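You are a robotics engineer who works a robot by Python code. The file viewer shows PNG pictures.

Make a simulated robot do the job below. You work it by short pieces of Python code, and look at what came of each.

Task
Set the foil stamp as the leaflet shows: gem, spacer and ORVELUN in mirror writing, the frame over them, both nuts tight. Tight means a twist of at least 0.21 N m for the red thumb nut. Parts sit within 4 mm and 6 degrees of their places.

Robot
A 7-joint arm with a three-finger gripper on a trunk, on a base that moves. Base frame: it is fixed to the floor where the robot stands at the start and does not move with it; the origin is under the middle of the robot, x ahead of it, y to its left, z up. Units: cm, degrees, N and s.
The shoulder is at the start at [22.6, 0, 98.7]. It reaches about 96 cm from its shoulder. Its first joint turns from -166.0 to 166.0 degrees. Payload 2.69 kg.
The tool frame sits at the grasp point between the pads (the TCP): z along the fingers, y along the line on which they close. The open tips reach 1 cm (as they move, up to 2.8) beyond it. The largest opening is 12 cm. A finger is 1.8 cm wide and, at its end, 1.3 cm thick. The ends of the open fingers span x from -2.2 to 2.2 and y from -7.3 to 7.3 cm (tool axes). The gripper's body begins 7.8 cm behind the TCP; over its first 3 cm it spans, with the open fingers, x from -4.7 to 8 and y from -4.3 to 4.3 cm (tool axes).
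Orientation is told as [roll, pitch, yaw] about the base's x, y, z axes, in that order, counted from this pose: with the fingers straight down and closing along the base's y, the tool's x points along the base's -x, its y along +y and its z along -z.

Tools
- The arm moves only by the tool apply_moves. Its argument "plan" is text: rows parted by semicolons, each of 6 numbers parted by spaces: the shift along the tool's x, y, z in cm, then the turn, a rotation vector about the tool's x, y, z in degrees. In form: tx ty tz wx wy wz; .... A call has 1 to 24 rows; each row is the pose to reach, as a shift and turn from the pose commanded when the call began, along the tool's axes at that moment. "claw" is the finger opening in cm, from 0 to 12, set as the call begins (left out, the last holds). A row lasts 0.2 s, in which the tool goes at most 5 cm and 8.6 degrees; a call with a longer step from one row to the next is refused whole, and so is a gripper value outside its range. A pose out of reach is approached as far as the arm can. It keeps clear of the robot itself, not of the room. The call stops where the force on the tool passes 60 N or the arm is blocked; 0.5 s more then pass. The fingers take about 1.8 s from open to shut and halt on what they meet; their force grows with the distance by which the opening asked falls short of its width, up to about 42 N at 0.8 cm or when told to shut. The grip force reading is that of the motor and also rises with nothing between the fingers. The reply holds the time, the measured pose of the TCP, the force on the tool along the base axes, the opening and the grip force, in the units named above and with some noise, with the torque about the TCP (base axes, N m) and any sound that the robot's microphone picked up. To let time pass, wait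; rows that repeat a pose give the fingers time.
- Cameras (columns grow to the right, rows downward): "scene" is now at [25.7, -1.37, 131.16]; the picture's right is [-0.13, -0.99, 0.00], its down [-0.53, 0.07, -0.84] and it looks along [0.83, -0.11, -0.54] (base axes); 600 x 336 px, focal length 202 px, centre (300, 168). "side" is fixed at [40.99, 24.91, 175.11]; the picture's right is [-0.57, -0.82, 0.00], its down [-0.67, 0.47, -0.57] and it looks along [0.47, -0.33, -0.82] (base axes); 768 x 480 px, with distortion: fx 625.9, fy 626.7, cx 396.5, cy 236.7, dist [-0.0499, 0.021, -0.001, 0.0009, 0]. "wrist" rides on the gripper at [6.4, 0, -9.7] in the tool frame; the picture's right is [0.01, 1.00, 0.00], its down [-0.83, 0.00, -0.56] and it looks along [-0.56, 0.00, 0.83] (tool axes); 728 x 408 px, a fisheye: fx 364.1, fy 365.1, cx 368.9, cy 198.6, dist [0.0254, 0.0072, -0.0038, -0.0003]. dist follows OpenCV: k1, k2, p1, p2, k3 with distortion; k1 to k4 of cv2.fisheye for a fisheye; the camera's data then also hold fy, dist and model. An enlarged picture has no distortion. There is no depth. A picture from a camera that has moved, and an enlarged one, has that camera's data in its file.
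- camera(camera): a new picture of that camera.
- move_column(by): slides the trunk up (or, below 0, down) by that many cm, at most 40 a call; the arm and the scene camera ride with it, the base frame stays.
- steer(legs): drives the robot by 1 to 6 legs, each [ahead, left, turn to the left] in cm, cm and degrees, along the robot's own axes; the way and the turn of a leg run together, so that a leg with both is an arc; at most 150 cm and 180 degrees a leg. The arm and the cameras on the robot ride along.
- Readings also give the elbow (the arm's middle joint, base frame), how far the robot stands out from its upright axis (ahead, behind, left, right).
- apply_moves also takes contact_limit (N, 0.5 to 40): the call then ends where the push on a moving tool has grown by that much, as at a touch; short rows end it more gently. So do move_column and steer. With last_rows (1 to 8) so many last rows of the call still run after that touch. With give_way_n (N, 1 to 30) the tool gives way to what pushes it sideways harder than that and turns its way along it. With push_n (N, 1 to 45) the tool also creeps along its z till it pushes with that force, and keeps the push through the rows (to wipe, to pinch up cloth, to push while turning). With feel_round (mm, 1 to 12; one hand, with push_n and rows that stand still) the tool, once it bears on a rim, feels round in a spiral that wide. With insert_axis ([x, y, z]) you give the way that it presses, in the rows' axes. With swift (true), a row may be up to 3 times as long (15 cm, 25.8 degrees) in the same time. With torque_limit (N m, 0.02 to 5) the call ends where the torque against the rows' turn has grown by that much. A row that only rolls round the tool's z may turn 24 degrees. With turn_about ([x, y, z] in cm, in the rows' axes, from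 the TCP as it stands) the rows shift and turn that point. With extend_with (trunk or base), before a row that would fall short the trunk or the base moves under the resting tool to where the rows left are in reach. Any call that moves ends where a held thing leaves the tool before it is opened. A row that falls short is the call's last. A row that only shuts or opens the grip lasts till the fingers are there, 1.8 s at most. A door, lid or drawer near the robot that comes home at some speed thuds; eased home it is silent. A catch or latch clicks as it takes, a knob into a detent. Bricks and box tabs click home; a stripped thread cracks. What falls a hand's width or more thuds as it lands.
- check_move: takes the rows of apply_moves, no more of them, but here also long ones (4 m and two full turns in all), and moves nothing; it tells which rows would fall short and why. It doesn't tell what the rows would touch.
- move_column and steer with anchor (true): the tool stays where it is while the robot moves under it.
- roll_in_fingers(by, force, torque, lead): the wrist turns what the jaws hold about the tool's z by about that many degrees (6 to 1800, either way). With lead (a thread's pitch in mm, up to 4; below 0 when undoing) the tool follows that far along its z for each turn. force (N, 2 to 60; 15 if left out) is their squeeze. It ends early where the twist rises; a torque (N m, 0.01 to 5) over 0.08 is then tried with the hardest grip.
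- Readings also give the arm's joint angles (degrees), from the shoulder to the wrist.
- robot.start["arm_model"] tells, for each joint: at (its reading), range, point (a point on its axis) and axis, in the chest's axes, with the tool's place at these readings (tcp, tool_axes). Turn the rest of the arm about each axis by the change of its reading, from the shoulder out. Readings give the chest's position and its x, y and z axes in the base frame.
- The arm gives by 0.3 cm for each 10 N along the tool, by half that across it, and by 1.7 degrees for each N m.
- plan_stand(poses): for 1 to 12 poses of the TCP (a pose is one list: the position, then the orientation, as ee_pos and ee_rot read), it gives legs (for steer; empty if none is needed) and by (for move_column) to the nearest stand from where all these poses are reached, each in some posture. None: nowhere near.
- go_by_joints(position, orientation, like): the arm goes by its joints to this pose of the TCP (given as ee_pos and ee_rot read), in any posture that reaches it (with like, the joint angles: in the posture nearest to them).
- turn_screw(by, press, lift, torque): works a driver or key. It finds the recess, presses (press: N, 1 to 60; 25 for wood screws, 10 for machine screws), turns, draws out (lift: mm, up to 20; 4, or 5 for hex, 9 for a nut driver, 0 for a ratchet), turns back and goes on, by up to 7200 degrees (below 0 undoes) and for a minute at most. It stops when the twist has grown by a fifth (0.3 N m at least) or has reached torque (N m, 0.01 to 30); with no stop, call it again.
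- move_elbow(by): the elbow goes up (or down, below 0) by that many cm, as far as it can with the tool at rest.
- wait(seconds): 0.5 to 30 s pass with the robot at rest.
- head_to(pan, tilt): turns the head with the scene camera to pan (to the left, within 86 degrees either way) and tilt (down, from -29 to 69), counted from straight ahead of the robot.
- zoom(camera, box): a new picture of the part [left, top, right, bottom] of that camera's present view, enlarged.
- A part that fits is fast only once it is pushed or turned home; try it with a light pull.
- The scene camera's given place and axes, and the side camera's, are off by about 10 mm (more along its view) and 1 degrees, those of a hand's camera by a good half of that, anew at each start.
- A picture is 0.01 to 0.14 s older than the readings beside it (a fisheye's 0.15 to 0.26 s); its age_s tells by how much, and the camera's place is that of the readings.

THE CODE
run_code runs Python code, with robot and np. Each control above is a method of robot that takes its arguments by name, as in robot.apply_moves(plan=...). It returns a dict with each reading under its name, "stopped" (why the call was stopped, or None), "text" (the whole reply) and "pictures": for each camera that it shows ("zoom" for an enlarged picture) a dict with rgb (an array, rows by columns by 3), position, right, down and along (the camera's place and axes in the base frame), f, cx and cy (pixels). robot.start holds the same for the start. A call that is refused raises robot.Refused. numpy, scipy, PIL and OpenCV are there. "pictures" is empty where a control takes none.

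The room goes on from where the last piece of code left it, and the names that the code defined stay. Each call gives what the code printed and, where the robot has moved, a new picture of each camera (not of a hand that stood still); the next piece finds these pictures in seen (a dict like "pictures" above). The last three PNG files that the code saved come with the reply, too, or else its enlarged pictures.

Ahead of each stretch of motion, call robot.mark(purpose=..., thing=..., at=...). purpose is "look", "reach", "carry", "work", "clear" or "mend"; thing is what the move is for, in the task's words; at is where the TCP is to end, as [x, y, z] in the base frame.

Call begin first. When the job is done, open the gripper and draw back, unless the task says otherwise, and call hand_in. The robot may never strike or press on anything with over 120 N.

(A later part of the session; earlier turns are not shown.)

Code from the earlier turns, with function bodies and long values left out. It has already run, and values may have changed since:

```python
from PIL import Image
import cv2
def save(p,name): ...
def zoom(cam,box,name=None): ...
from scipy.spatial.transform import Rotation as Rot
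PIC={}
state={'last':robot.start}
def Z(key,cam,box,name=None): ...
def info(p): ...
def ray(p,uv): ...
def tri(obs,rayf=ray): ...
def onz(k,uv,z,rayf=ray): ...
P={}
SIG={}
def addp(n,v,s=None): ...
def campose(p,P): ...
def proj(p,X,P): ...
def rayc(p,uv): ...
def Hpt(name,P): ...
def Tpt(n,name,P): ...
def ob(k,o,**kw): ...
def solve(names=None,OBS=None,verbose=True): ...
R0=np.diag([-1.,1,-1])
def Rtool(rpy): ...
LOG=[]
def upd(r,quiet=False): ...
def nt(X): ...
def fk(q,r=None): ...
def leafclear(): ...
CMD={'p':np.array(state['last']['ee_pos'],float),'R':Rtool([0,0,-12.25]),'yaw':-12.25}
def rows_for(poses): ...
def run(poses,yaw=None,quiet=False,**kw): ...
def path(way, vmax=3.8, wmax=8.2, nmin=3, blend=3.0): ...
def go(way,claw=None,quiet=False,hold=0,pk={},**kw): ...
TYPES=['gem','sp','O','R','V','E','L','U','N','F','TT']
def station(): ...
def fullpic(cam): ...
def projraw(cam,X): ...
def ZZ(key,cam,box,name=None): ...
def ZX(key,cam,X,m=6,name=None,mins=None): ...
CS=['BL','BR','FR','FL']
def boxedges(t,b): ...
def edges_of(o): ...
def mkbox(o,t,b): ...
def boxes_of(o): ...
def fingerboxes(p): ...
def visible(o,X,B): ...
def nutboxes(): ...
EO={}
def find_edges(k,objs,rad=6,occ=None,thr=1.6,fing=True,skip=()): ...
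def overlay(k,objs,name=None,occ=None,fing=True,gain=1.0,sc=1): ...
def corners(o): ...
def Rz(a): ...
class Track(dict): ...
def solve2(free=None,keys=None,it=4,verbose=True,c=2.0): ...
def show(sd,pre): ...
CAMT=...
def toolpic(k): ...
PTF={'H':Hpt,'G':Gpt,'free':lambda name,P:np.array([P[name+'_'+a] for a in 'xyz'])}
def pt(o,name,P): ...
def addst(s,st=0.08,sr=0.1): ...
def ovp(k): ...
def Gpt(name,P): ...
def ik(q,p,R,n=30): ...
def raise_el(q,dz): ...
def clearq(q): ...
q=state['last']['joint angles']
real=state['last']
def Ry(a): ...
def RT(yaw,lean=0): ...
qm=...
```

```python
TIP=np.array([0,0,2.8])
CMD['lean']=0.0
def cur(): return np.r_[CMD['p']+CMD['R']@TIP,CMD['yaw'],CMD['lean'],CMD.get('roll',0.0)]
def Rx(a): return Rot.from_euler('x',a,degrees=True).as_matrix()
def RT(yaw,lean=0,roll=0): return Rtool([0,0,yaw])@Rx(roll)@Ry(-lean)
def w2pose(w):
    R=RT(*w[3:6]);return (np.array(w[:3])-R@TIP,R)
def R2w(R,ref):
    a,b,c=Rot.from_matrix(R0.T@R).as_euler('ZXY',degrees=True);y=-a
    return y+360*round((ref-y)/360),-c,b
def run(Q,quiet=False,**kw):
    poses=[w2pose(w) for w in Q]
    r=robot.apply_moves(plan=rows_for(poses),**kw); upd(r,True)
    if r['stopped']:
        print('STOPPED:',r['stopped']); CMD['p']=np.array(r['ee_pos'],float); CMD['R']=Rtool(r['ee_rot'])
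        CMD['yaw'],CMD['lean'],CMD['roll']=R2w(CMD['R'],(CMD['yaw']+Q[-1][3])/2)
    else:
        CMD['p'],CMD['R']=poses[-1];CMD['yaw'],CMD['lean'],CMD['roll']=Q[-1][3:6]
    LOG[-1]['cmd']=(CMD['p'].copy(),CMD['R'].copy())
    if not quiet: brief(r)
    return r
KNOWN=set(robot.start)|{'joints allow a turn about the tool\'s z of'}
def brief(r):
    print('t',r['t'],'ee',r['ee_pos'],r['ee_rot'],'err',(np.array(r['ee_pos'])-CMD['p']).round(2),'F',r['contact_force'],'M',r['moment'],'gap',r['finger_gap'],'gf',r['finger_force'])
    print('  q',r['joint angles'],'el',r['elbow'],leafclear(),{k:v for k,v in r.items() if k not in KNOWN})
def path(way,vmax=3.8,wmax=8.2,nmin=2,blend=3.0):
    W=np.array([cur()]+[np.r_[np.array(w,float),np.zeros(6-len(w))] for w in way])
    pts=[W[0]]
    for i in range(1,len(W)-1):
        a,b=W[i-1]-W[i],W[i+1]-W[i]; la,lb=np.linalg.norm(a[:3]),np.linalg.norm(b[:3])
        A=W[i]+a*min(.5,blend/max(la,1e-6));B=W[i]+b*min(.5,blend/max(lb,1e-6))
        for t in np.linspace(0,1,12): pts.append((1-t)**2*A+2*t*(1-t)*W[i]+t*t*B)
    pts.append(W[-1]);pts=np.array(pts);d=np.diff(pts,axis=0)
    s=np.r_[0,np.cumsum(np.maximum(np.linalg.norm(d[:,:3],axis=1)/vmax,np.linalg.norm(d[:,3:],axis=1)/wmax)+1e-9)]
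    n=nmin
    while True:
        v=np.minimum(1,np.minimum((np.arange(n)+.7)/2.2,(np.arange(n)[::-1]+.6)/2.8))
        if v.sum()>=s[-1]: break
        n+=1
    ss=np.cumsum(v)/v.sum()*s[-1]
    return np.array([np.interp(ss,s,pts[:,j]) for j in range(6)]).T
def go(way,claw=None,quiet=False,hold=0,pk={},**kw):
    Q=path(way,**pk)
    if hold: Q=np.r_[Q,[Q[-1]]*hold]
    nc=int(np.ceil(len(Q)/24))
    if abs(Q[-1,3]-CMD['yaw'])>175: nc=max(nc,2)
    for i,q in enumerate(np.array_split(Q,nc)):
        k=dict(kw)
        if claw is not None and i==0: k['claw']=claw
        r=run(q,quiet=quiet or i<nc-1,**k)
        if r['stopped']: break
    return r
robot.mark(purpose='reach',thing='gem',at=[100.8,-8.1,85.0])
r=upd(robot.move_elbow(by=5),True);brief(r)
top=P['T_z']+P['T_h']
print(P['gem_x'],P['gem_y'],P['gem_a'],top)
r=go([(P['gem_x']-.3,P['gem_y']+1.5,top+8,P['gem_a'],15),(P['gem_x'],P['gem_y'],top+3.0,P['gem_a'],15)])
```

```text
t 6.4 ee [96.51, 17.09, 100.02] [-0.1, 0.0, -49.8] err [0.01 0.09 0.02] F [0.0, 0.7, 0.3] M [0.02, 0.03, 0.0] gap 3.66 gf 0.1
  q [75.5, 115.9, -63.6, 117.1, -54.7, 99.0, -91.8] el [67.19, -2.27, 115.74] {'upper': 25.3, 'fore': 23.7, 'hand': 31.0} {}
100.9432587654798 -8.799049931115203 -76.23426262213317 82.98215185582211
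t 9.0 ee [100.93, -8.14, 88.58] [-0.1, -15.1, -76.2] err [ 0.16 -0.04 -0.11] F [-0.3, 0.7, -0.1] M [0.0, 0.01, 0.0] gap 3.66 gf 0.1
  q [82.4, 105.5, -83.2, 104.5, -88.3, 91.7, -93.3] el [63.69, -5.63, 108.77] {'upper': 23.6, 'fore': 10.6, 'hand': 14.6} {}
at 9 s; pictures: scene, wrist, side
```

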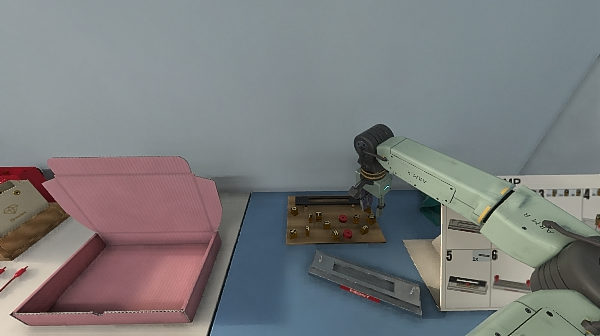

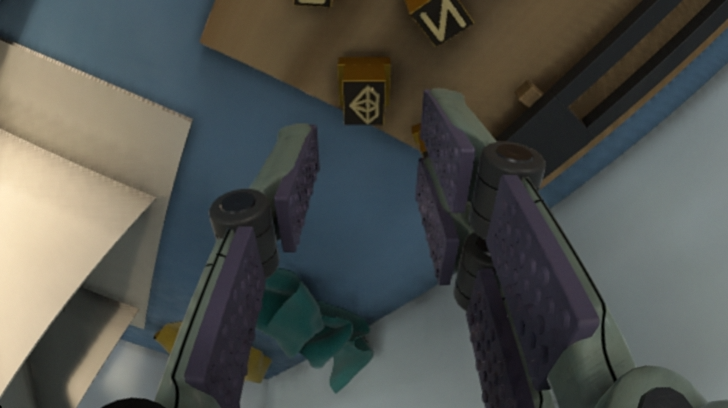

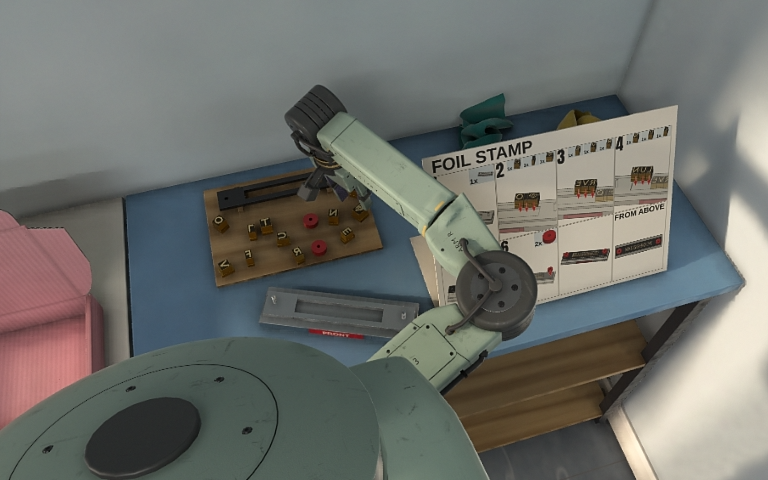

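```python
def usecmd(p):
    pc,Rc=p['cmd'];p.setdefault('given',{k:p[k] for k in CAMT})
    p['position']=pc+Rc@CAMT['position']
    for k in('right','down','along'): p[k]=Rc@CAMT[k]
    p['ee_pos']=pc.copy();p['ee_rot']=Rot.from_matrix(Rc@R0).as_euler('xyz',degrees=True)
def ZZ(key,cam,box,name=None):
    p,_=Z(key,cam,[int(round(b)) for b in box],name); p['gap']=state['last']['finger_gap']; p['cmd']=(CMD['p'].copy(),CMD['R'].copy())
    if cam=='wrist': p['st']=station();usecmd(p)
    return p
for k in PIC:
    if k.startswith('w2') and '@' not in k: usecmd(PIC[k])
def addst(s,st=0.08,sr=0.15):
    for i in range(3): addp(f'{s}_t{i}',0,st); addp(f'{s}_r{i}',0,sr)
for n in list(SIG):
    if n[:2] in('S0','S1'): SIG[n]=(0,0.15)
ZZ('w4_g','wrist',[305,35,425,150]);ZZ('w4_n','wrist',[285,0,485,130]);ZZ('w4_fr','wrist',[490,0,728,190])
Image.fromarray(np.hstack([overlay('w4_g',TYPES,gain=1.5),overlay('w4_n',TYPES,gain=1.5)])).save('a.png')
p=PIC['w4_g'];print(p['given']['position']-p['position'],p['given']['along']-p['along']);p=PIC['w2_t'];print(p['given']['position']-p['position'],p['given']['along']-p['along'])
```

```text
[ 0.042  0.081 -0.058] [ 0. -0.  0.]
[ 0.184  0.155 -0.11 ] [ 0.     0.004 -0.002]
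at 9 s; pictures: a.png
```

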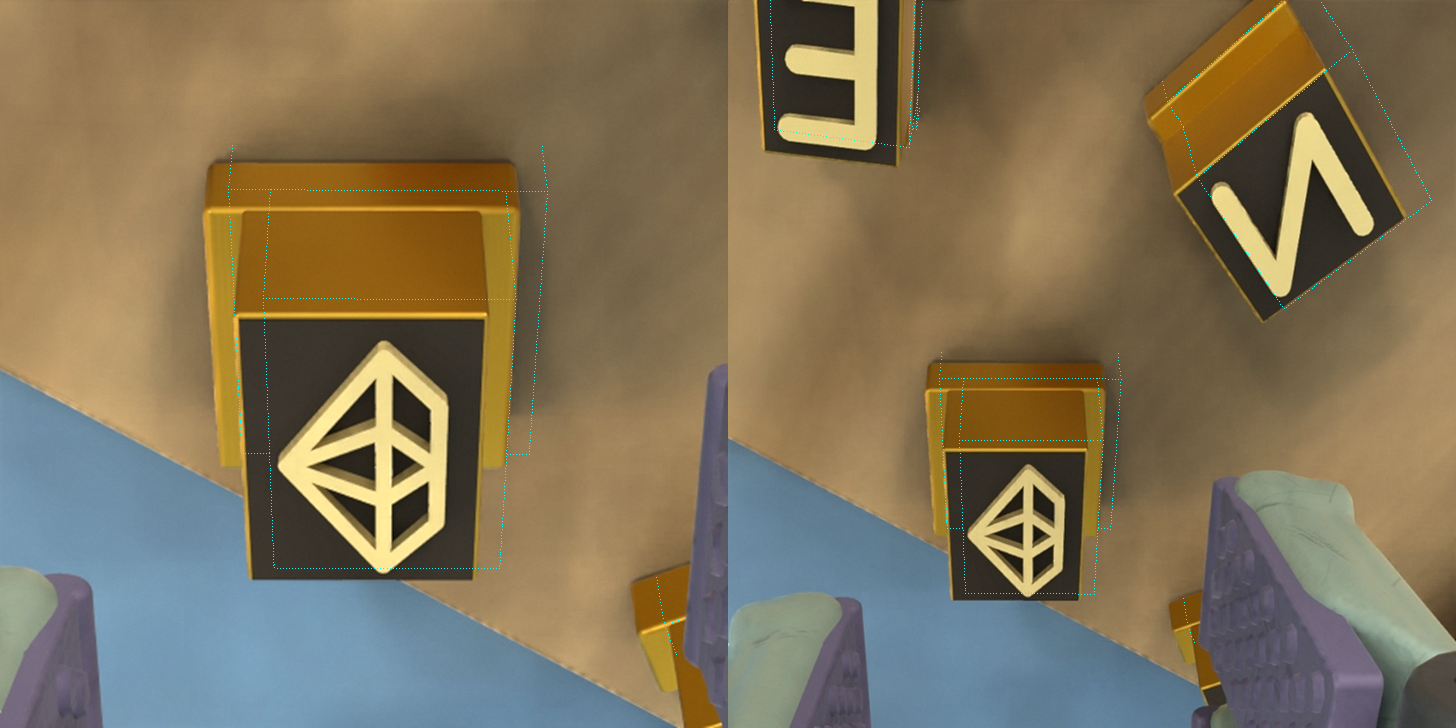

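```python
def samples(k,objs,occ=None,fing=True,step=6):
    p=PIC[k];o,_=campose(p,P);h,w=p['rgb'].shape[:2]
    B=sum([boxes_of(x) for x in set(list(objs)+list(occ or []))],[])+(fingerboxes(p) if fing else [])+nutboxes();U=[];N=[]
    for ob_ in objs:
        for a,b in edges_of(ob_):
            A,Bp=pt(ob_,a,P),pt(ob_,b,P);ua,ub=proj(p,[A,Bp],P);L=np.linalg.norm(ub-ua)
            if L<8: continue
            X=np.linspace(A,Bp,int(np.clip(L/step,3,150)));uv=proj(p,X,P);ok=visible(o,X,B)&(uv[:,0]>0)&(uv[:,0]<w)&(uv[:,1]>0)&(uv[:,1]<h)
            U+=list(uv[ok]);N+=[np.array([-(ub-ua)[1],(ub-ua)[0]])/L]*int(ok.sum())
    return np.array(U),np.array(N)
def coarse(k,objs,R=48,**kw):
    U,N=samples(k,objs,**kw);im=cv2.GaussianBlur(np.log(np.asarray(PIC[k]['rgb'],np.float32)+15),(0,0),2.5)
    gx=cv2.Sobel(im,cv2.CV_32F,1,0);gy=cv2.Sobel(im,cv2.CV_32F,0,1);h,w=im.shape[:2];best=(-1,)
    for du in range(-R,R+1,2):
        for dv in range(-R,R+1,2):
            u=np.clip((U[:,0]+du).astype(int),0,w-1);v=np.clip((U[:,1]+dv).astype(int),0,h-1)
            s=np.sqrt(np.linalg.norm(gx[v,u]*N[:,:1]+gy[v,u]*N[:,1:],axis=1)).mean()
            if s>best[0]: best=(s,du,dv)
    return np.array(best[1:],float)
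def shift_station(k,objs,d):
    p=PIC[k];X=np.mean([corners(o).mean(0) for o in objs],0) if objs!=['H'] else onz(k,(364,364),P['H_z'],rayc)
    uv=proj(p,X,P)[0]+d;X2=onz(k,uv,X[2],rayc)
    for i in range(2): P[f"{p['st']}_t{i}"]+=float((X-X2)[i])
def register(keys,objs,cobjs=None,**kw):
    s=PIC[keys[0]]['st'];d=coarse(keys[0],cobjs or objs,**kw);shift_station(keys[0],cobjs or objs,d)
    for k in keys: PIC[k]['sig']=1.5
    for rad in (9,5):
        for k in keys: find_edges(k,objs,rad=rad,**kw)
        solve2(free=lambda n:n.startswith(s+'_'),keys=keys,it=3,verbose=False)
    return s
def stcorr(s): return np.array([P[f'{s}_t{i}'] for i in range(3)]),np.array([P[f'{s}_r{i}'] for i in range(3)])
def truetool(s=None):
    t,r=stcorr(s or station());return CMD['p']+t,Rot.from_rotvec(r,degrees=True).as_matrix()@CMD['R']
s=register(['w4_g','w4_n'],['gem','N','E'],['gem'])
sd=solve2();show(sd,['wrist','H_','T_','Q','S','gem_','N_'])
Image.fromarray(np.hstack([overlay('w4_g',TYPES,gain=1.5),overlay('w4_n',TYPES,gain=1.5)])).save('a.png')
pT,RT_=truetool();print('tip',pT+RT_@TIP,'cmd',cur())
```

```text
c0 n36 med0.40; c1 n22 med0.35; c2_h n41 med0.45; c2_t n74 med0.89; s0_A n159 med0.37; s0_B n83 med0.39; s0_a n112 med0.38; s0_b n55 med0.40; s0_c n54 med0.45; s0_tray n12 med0.23; w0_f1@ n8 med0.56; w0_f2@ n16 med0.39; w0_hold n78 med0.66; w0_tray n149 med0.35; w1_hold n66 med0.44; w1_tray n77 med0.54; w2_fing@ n24 med0.34; w2_hL n42 med0.28; w2_hR n48 med0.53; w2_t n80 med0.48; w4_g n41 med0.63; w4_n n63 med0.48
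wrist_t0=-0.232±0.018, wrist_r0=0.663±0.093, wrist_t1=0.316±0.033, wrist_r1=0.505±0.077, wrist_t2=0.957±0.053, wrist_r2=0.213±0.065, H_x=85.413±0.055, H_y=5.086±0.056, H_z=82.387±0.081, H_a=-131.812±0.062, H_bl=12.981±0.020, H_bw=3.452±0.007, H_pl=12.491±0.019, H_pw=2.168±0.005, H_sl=7.300±0.012, H_sw=1.262±0.005, H_ph=0.830±0.010, H_bh=1.537±0.040, H_st=10.802±0.020, H_sh=2.390±0.024, T_z=80.668±0.088, T_h=2.254±0.018, T_d=1.741±0.005, T_fd=2.373±0.006, T_fh=0.704±0.018, gem_x=100.826±0.055, gem_y=-8.976±0.065, gem_a=-76.236±0.169, gem_w=2.253±0.007, N_x=102.711±0.055, N_y=-4.437±0.062, N_a=-126.383±0.252, N_w=1.752±0.007, S0_t0=-0.170±0.083, S0_r0=-0.094±0.082, S0_t1=-0.276±0.077, S0_r1=-0.020±0.089, S0_t2=0.060±0.077, S0_r2=-0.042±0.070, S1_t0=0.005±0.074, S1_r0=0.025±0.086, S1_t1=-0.009±0.070, S1_r1=0.026±0.088, S1_t2=-0.110±0.075, S1_r2=-0.096±0.071, Q2_t0=0.059±0.053, Q2_r0=0.085±0.080, Q2_t1=0.009±0.053, Q2_r1=-0.013±0.072, Q2_t2=-0.059±0.053, Q2_r2=0.000±0.062, Q4_t0=0.010±0.053, Q4_r0=-0.036±0.120, Q4_t1=0.064±0.057, Q4_r1=-0.066±0.108, Q4_t2=0.074±0.057, Q4_r2=0.032±0.091
tip [100.956  -8.737  86.057] cmd [100.943  -8.799  85.982 -76.234  15.      0.   ]
at 9 s; pictures: a.png
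```

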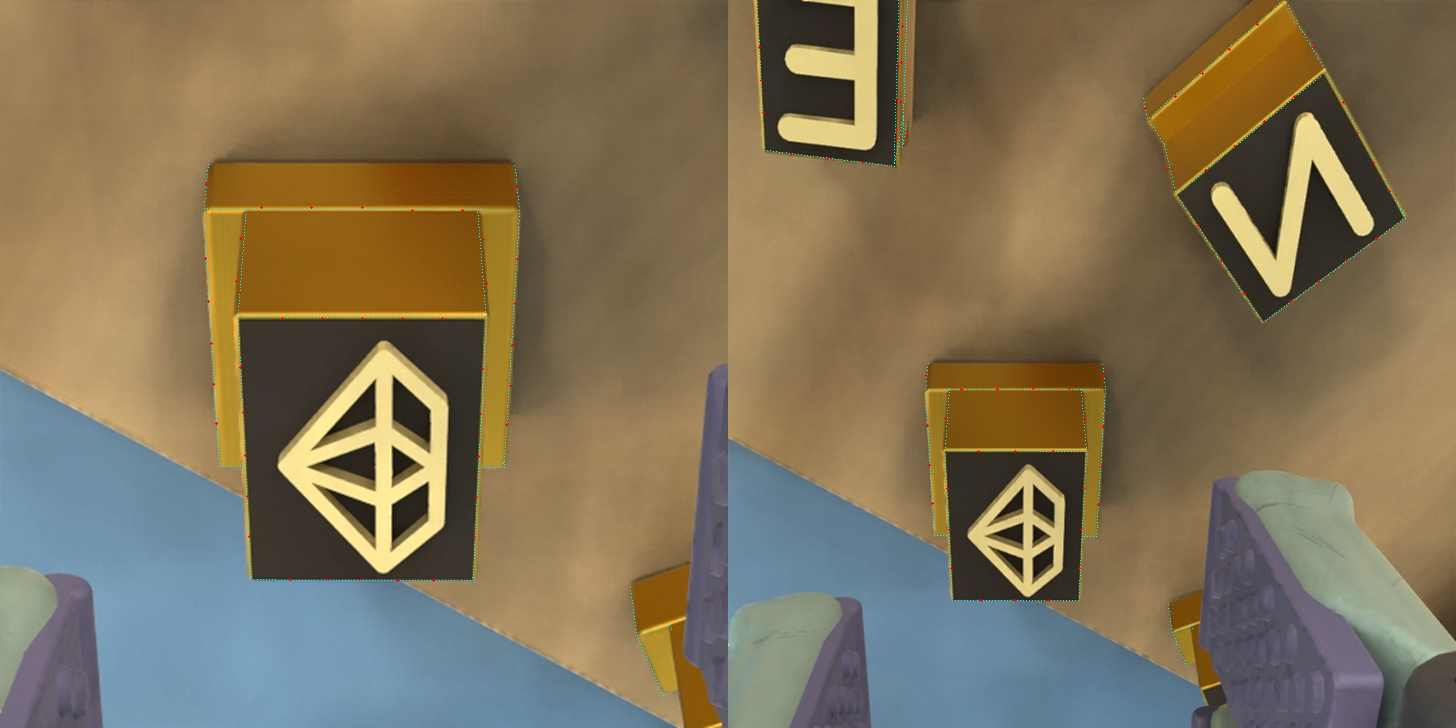

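```python
def grip_target(n,depth,xoff=0.0,lean=0,yaw=None):
    # xoff: where the piece's middle is to be along the tool's x
    t,r=stcorr(station());yaw=P[n+'_a'] if yaw is None else yaw
    yaw=yaw+360*round((CMD['yaw']-yaw)/360)
    X=np.array([P[n+'_x'],P[n+'_y'],P['T_z']+P['T_h']-depth])-Rtool([0,0,yaw])[:,0]*xoff-t
    return np.r_[X,yaw-r[2],lean]
def claw(g,**kw): return run([cur()],claw=g,**kw)
w=grip_target('gem',0.65,0.1,15)
r=go([np.r_[w[:2],w[2]+2,w[3:]],w],claw=2.7,pk=dict(vmax=1.2,blend=1),contact_limit=6)
if not r['stopped']: r=claw(1.52)
```

```text
t 11.2 ee [100.81, -8.36, 84.87] [-0.1, -15.1, -76.2] err [ 0.14  0.07 -0.03] F [-1.1, 0.9, 0.2] M [-0.02, 0.01, -0.02] gap 2.71 gf 0.0
  q [82.6, 103.0, -86.7, 105.9, -91.7, 88.9, -92.4] el [63.07, -5.62, 106.98] {'upper': 22.7, 'fore': 9.3, 'hand': 14.8} {}
t 12.3 ee [100.83, -8.32, 84.86] [0.0, -15.1, -76.2] err [ 0.16  0.11 -0.04] F [0.4, 0.5, 0.4] M [0.03, -0.02, -0.02] gap 1.81 gf 12.2
  q [82.6, 103.0, -86.7, 105.9, -91.7, 88.9, -92.3] el [63.07, -5.62, 106.98] {'upper': 22.7, 'fore': 9.3, 'hand': 14.8} {'mean force': [0.28, -0.14, -0.16]}
at 12 s; pictures: scene, wrist, side
```

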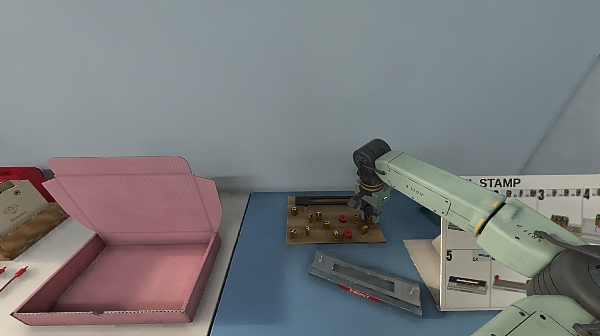

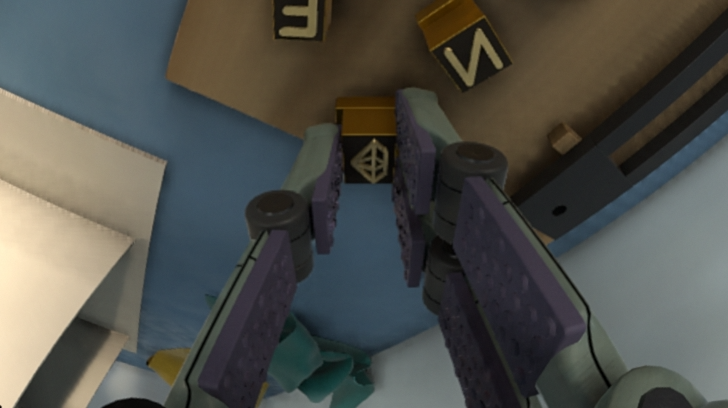

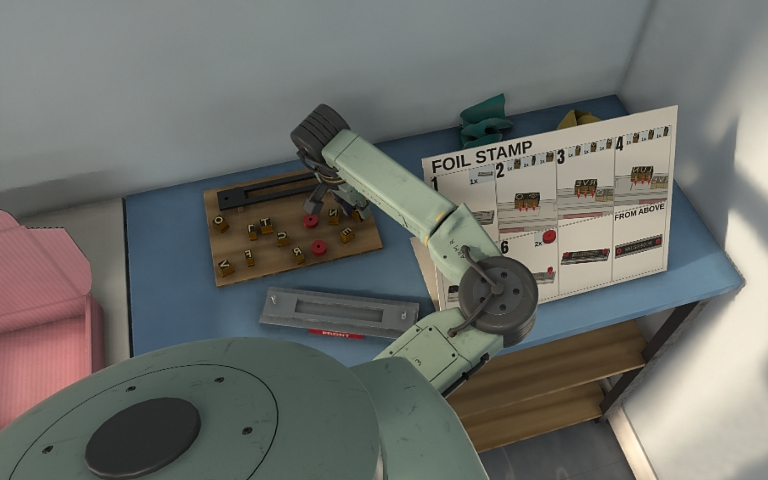

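```python
def Tloc(n,name,P):
    k,c=name.split('_'); sx=-1 if 'L' in c else (1 if 'R' in c else 0); sy=-1 if 'F' in c else (1 if 'B' in c else 0)
    l={'t':(P['T_d']/2,P['T_h']),'s':(P['T_d']/2,P['T_fh']),'f':(P['T_fd']/2,P['T_fh']),'b':(P['T_fd']/2,0)}[k]
    return np.array([sx*P[n+'_w']/2,sy*l[0],l[1]])
HELD={}
def heldpose(o,P=P):
    return np.array([P[f'{o}_t{i}'] for i in range(3)]),HELD[o]['R']@Rot.from_rotvec([P[f'{o}_r{i}'] for i in range(3)],degrees=True).as_matrix()
def mkheld(n,lean,flip=False,tag='#h',tilt=.3):
    o=n+tag;pT,R=truetool();c=np.array([0,0,1.8]);t=R.T@(np.array([P[n+'_x'],P[n+'_y'],P['T_z']])+c-pT)
    HELD[o]=dict(R=Ry(lean)@R0@Rz(180 if flip else 0),n=n,c=c)
    for i in range(3): addp(f'{o}_t{i}',t[i] if i!=1 else state.get('y0',0),[.1,.1,.04][i]);addp(f'{o}_r{i}',0,[tilt,tilt,1.0][i])
    def f(name,P,o=o,n=n,c=c):
        t,R=heldpose(o,P);return t+R@(Tloc(n,name,P)-c)
    PTF[o]=f;state['held']=o;return o
def heldworld(name,P):
    pT,R=truetool();return pT+R@pt(state['held'],name,P)
PTF['HW']=heldworld
def toolpic(k):
    p=dict(PIC[k]);p.update(CAMT);p['st']=None;p['ee_pos']=np.zeros(3);p['ee_rot']=np.array([0,180.,0]);PIC[k+'@']=p;return k+'@'
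def fitheld(k,o=None,rads=(12,7,4)):
    o=o or state['held'];kk=toolpic(k);PIC[kk]['sig']=1.5
    for rad in rads:
        find_edges(kk,[o],rad=rad);sd=solve2(free=lambda n:n.startswith(o+'_'),keys=[kk],it=3,verbose=False)
    print(o,'n',len(EO[kk]),'t',heldpose(o)[0],'r',np.array([P[f'{o}_r{i}'] for i in range(3)]),'sd',np.array([sd[f'{o}_{a}{i}'] for a in 'tr' for i in range(3)]).round(2))
    return kk
ZZ('w6_g','wrist',[305,75,430,200]);ZZ('w6_n','wrist',[260,0,520,130]);ZZ('w6_fr','wrist',[510,60,728,250])
s=register(['w6_n'],['N','E']);print(stcorr(s))
o=mkheld('gem',15);print(heldpose(o)[0]);kk=fitheld('w6_g')
Image.fromarray(np.hstack([overlay(kk,[o],gain=1.5),overlay('w6_n',['N','E'],gain=1.5)])).save('a.png')
print(corners('HW')[:,2].min(),P['T_z'])
```

```text
(array([ 0.065,  0.052, -0.082]), array([-0.052,  0.022,  0.059]))
[0.032 0.    2.427]
gem#h n 28 t [ 0.047 -0.024  2.345] r [ 0.103 -0.614  0.071] sd [0.01 0.   0.02 0.22 0.16 0.26]
80.72973215090187 80.66844870300814
at 12 s; pictures: a.png
```

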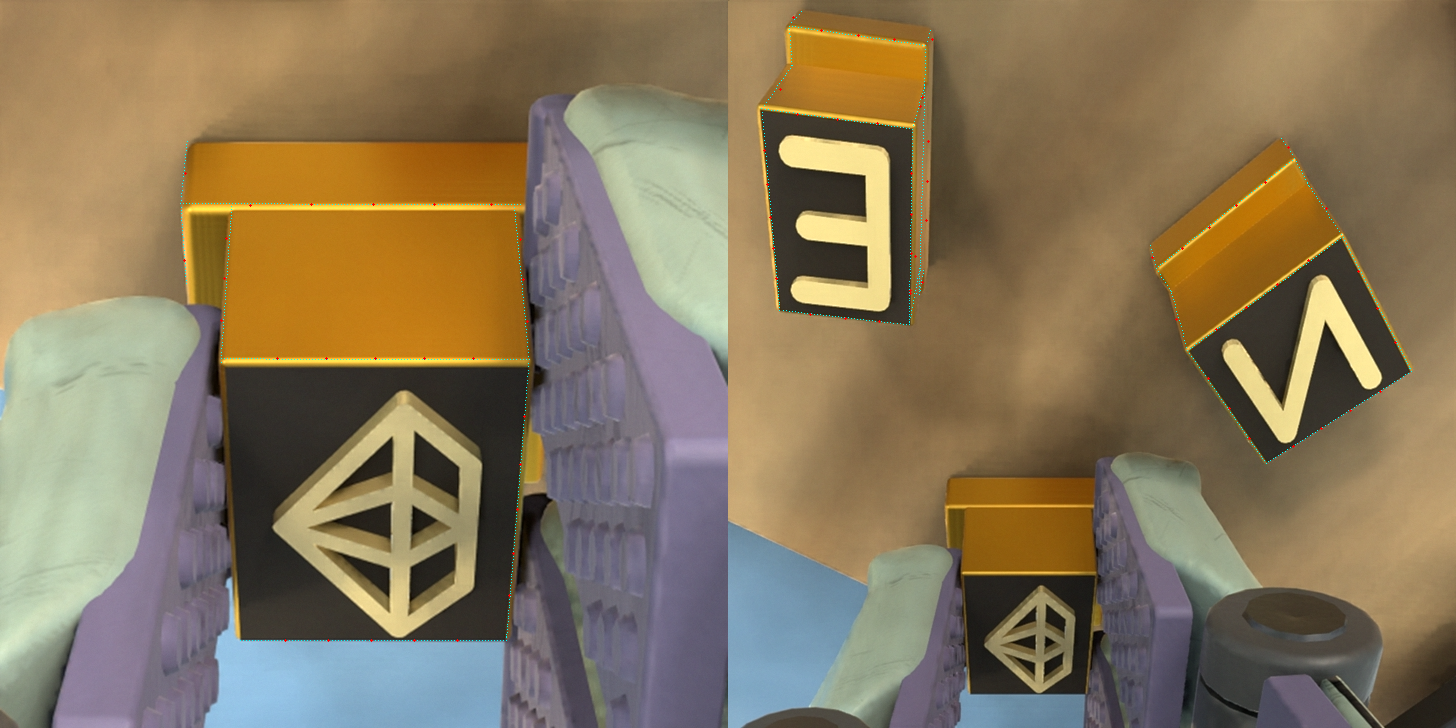

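```python
def Hc(): return np.array([P['H_x'],P['H_y'],P['H_z']])
def toH(X): return (np.atleast_2d(X)-Hc())@Rz(P['H_a'])
def place_target(u,v,zb,corr=True,tilt=False):
    o=state['held'];t,Rh=heldpose(o)
    if not tilt: Rh=HELD[o]['R']@Rz(P[o+'_r2'])
    R=Rz(P['H_a'])@Rh.T;c=Hc()+Rz(P['H_a'])@[u,v,zb]+HELD[o]['c'];p=c-R@t
    if corr is True:
        dt,dr=stcorr(station());p=p-dt;R=Rot.from_rotvec(-dr,degrees=True).as_matrix()@R
    elif corr is not False: p=p-corr
    return np.r_[p+R@TIP,R2w(R,state.get('pyaw',-132))]
def up(w,dz): w=np.array(w,float);w[2]+=dz;return w
ROW=TYPES[:9]
gap=(2*P['H_sl']-sum(P[n+'_w'] for n in ROW))/10;u=P['H_sl'];UN={}
for n in ROW: u-=gap+P[n+'_w']/2;UN[n]=u;u-=P[n+'_w']/2
print(gap,UN)
state['y0']=-0.024
w=place_target(UN['gem'],0,0.6,corr=False);print(w)
robot.mark(purpose='carry',thing='gem',at=w2pose(up(w,-1.4))[0].round(1).tolist())
r=go([up(cur(),6.5),up(w,3.8),w],pk=dict(vmax=3.2,blend=2.8))
ZZ('w7_g','wrist',[305,75,430,200]);ZZ('w7_h','wrist',[255,0,485,130]);ZZ('w7_h2','wrist',[290,100,450,260])
kk=fitheld('w7_g')
ZX('c7_h','scene',corners('H'),3)
Image.fromarray(np.hstack([overlay(kk,[o],gain=1.3),overlay('w7_h',['H'],occ=['HW'],gain=1.3)])).save('a.png')
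Image.fromarray(overlay('w7_h2',['H'],occ=['HW'],gain=1.3)).save('b.png')
```

```text
0.07474380433040029 {'gem': 6.099082625518285, 'sp': 4.518754515302979, 'O': 3.134664608157298, 'R': 1.4054758577308495, 'V': -0.21645859705886983, 'E': -1.771708309490278, 'L': -3.1393639680335412, 'U': -4.624409396895546, 'N': -6.349812001935167}
[  81.255    0.402   84.36  -131.883   15.       0.   ]
t 15.1 ee [81.92, 1.06, 87.05] [-0.2, -15.1, -131.7] err [ 0.18  0.12 -0.01] F [0.0, 0.1, -1.3] M [0.0, 0.04, 0.03] gap 1.81 gf 12.3
  q [104.4, 109.7, -77.6, 133.6, -74.9, 98.2, -30.4] el [50.72, -2.3, 111.47] {'upper': 34.7, 'fore': 18.7, 'hand': 10.9} {}
gem#h n 26 t [ 0.054 -0.025  2.343] r [ 0.083 -0.623  0.129] sd [0.01 0.   0.02 0.22 0.16 0.26]
at 15 s; pictures: scene, wrist, side, a.png, b.png
```

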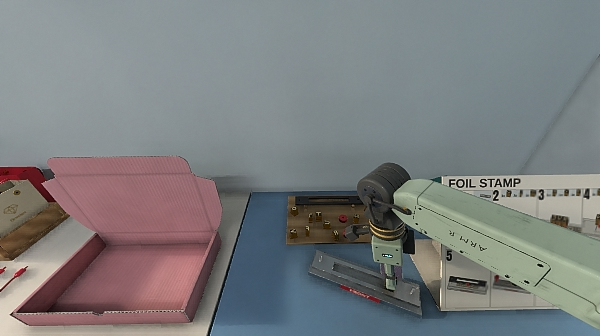

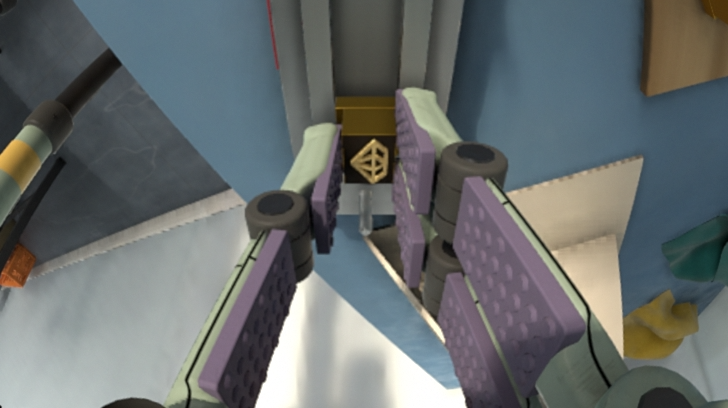

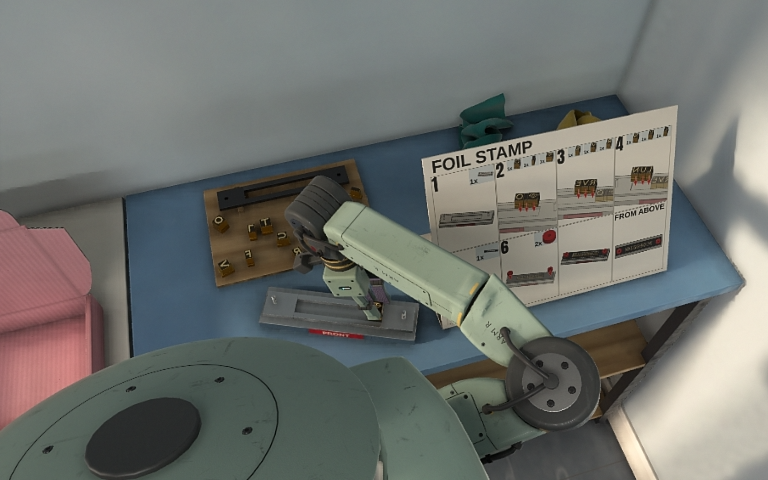

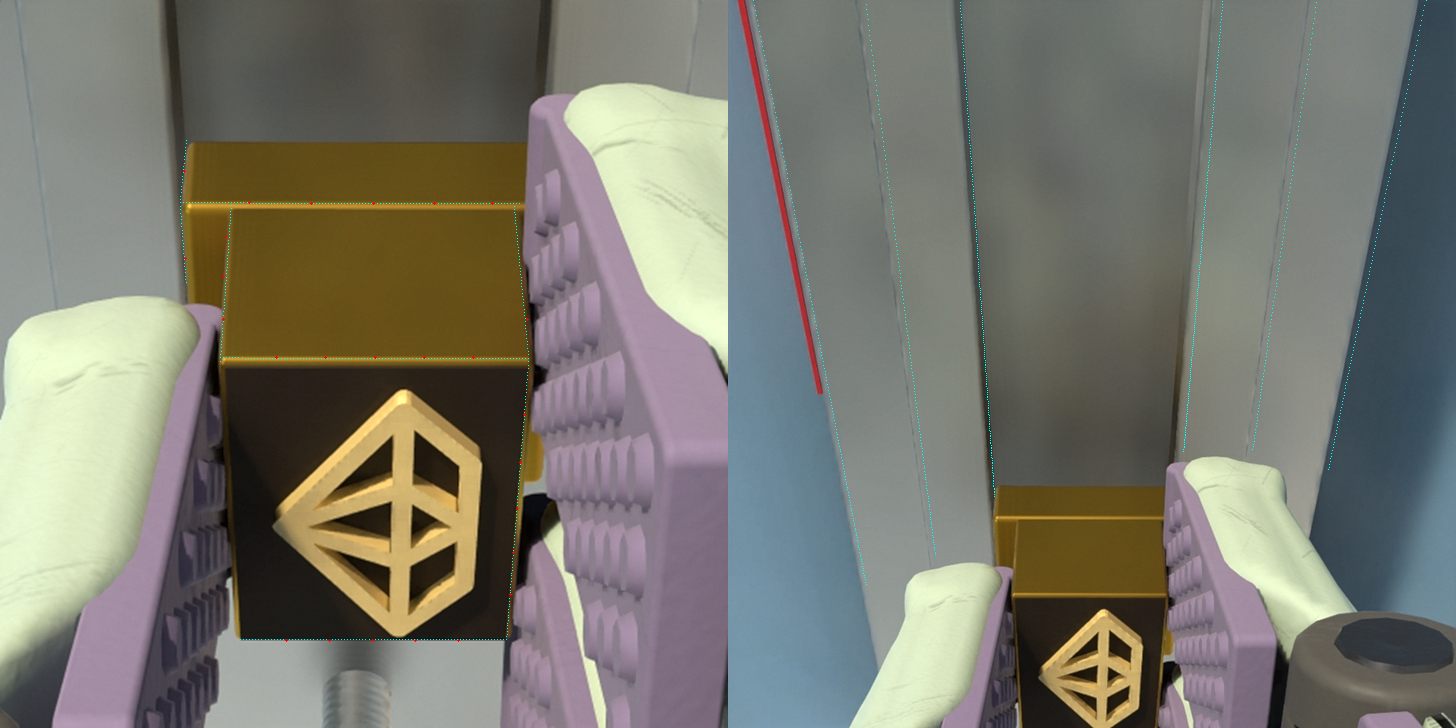

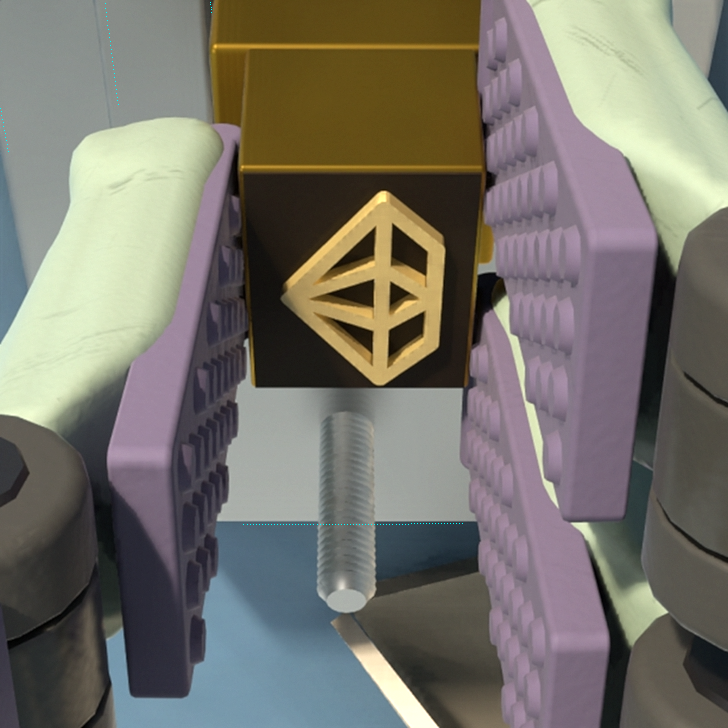

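```python
ob('w7_h2','H',ut_R=(346,600))
s=station()
for k in ['w7_h','w7_h2']: PIC[k]['sig']=1.3
for rad in (6,4):
    for k in ['w7_h','w7_h2']: find_edges(k,['H'],rad=rad,occ=['HW'],thr=1.0)
    sd=solve2(free=lambda n:n.startswith(s+'_'),keys=['w7_h','w7_h2'],verbose=False)
sd=solve2();show(sd,['wrist','H_','T_','Q','gem'])
def heldrep():
    print({c:toH(pt('HW','b_'+c,P))[0].round(3).tolist() for c in CS},'slot',round(P['H_sl'],3),round(P['H_sw'],3))
heldrep()
ZX('s7_g','side',np.r_[corners('HW'),[Hpt('bt_BR',P),Hpt('bb_FR',P)]],8);ZX('c7_g','scene',np.r_[corners('HW'),[Hpt('bt_BR',P),Hpt('bb_FR',P)]],5)
Image.fromarray(np.hstack([overlay('w7_h2',['H'],occ=['HW']),overlay('w7_h',['H'],occ=['HW'],gain=1.3)])).save('a.png')
overlay('s7_g',['H','HW'],'b.png',sc=2,gain=1.3);overlay('c7_g',['H','HW'],'c.png',sc=2,gain=1.3);
```

```text
c0 n36 med0.45; c1 n22 med0.36; c2_h n41 med0.46; c2_t n74 med0.89; s0_A n159 med0.38; s0_B n83 med0.47; s0_a n112 med0.38; s0_b n55 med0.36; s0_c n54 med0.46; s0_tray n12 med0.23; w0_f1@ n8 med0.53; w0_f2@ n16 med0.40; w0_hold n78 med0.66; w0_tray n149 med0.35; w1_hold n66 med0.46; w1_tray n77 med0.54; w2_fing@ n24 med0.30; w2_hL n42 med0.27; w2_hR n48 med0.51; w2_t n80 med0.50; w4_g n41 med0.75; w4_n n63 med0.50; w6_g@ n28 med0.27; w6_n n51 med0.45; w7_g@ n26 med0.25; w7_h n5 med0.93; w7_h2 n5 med0.15
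wrist_t0=-0.226±0.017, wrist_r0=0.659±0.085, wrist_t1=0.292±0.029, wrist_r1=0.486±0.074, wrist_t2=1.004±0.036, wrist_r2=0.201±0.062, H_x=85.382±0.041, H_y=5.068±0.043, H_z=82.325±0.055, H_a=-131.840±0.060, H_bl=12.993±0.018, H_bw=3.454±0.007, H_pl=12.503±0.018, H_pw=2.170±0.005, H_sl=7.307±0.011, H_sw=1.263±0.004, H_ph=0.831±0.010, H_bh=1.538±0.041, H_st=10.813±0.019, H_sh=2.403±0.019, T_z=80.602±0.056, T_h=2.259±0.017, T_d=1.748±0.004, T_fd=2.375±0.006, T_fh=0.714±0.017, gem_x=100.804±0.042, gem_y=-9.017±0.050, gem_a=-76.261±0.168, gem_w=2.261±0.007, Q2_t0=0.036±0.047, Q2_r0=0.088±0.078, Q2_t1=0.007±0.046, Q2_r1=-0.030±0.070, Q2_t2=-0.049±0.045, Q2_r2=-0.029±0.059, Q4_t0=-0.020±0.041, Q4_r0=-0.063±0.117, Q4_t1=0.057±0.044, Q4_r1=-0.079±0.107, Q4_t2=0.081±0.043, Q4_r2=0.014±0.085, Q6_t0=0.034±0.041, Q6_r0=-0.085±0.133, Q6_t1=0.043±0.044, Q6_r1=0.027±0.127, Q6_t2=-0.077±0.046, Q6_r2=0.015±0.103, gem#h_t0=0.049±0.023, gem#h_r0=0.207±0.192, gem#h_t1=-0.026±0.008, gem#h_r1=-0.576±0.164, gem#h_t2=2.394±0.034, gem#h_r2=0.044±0.204, Q7_t0=0.049±0.053, Q7_r0=0.028±0.140, Q7_t1=-0.033±0.051, Q7_r1=0.033±0.139, Q7_t2=0.053±0.048, Q7_r2=0.119±0.122
{'BL': [4.954, 1.26, 0.659], 'BR': [7.214, 1.265, 0.682], 'FR': [7.22, -1.11, 0.675], 'FL': [4.959, -1.115, 0.652]} slot 7.307 1.263
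at 15 s; pictures: a.png, b.png, c.png
```

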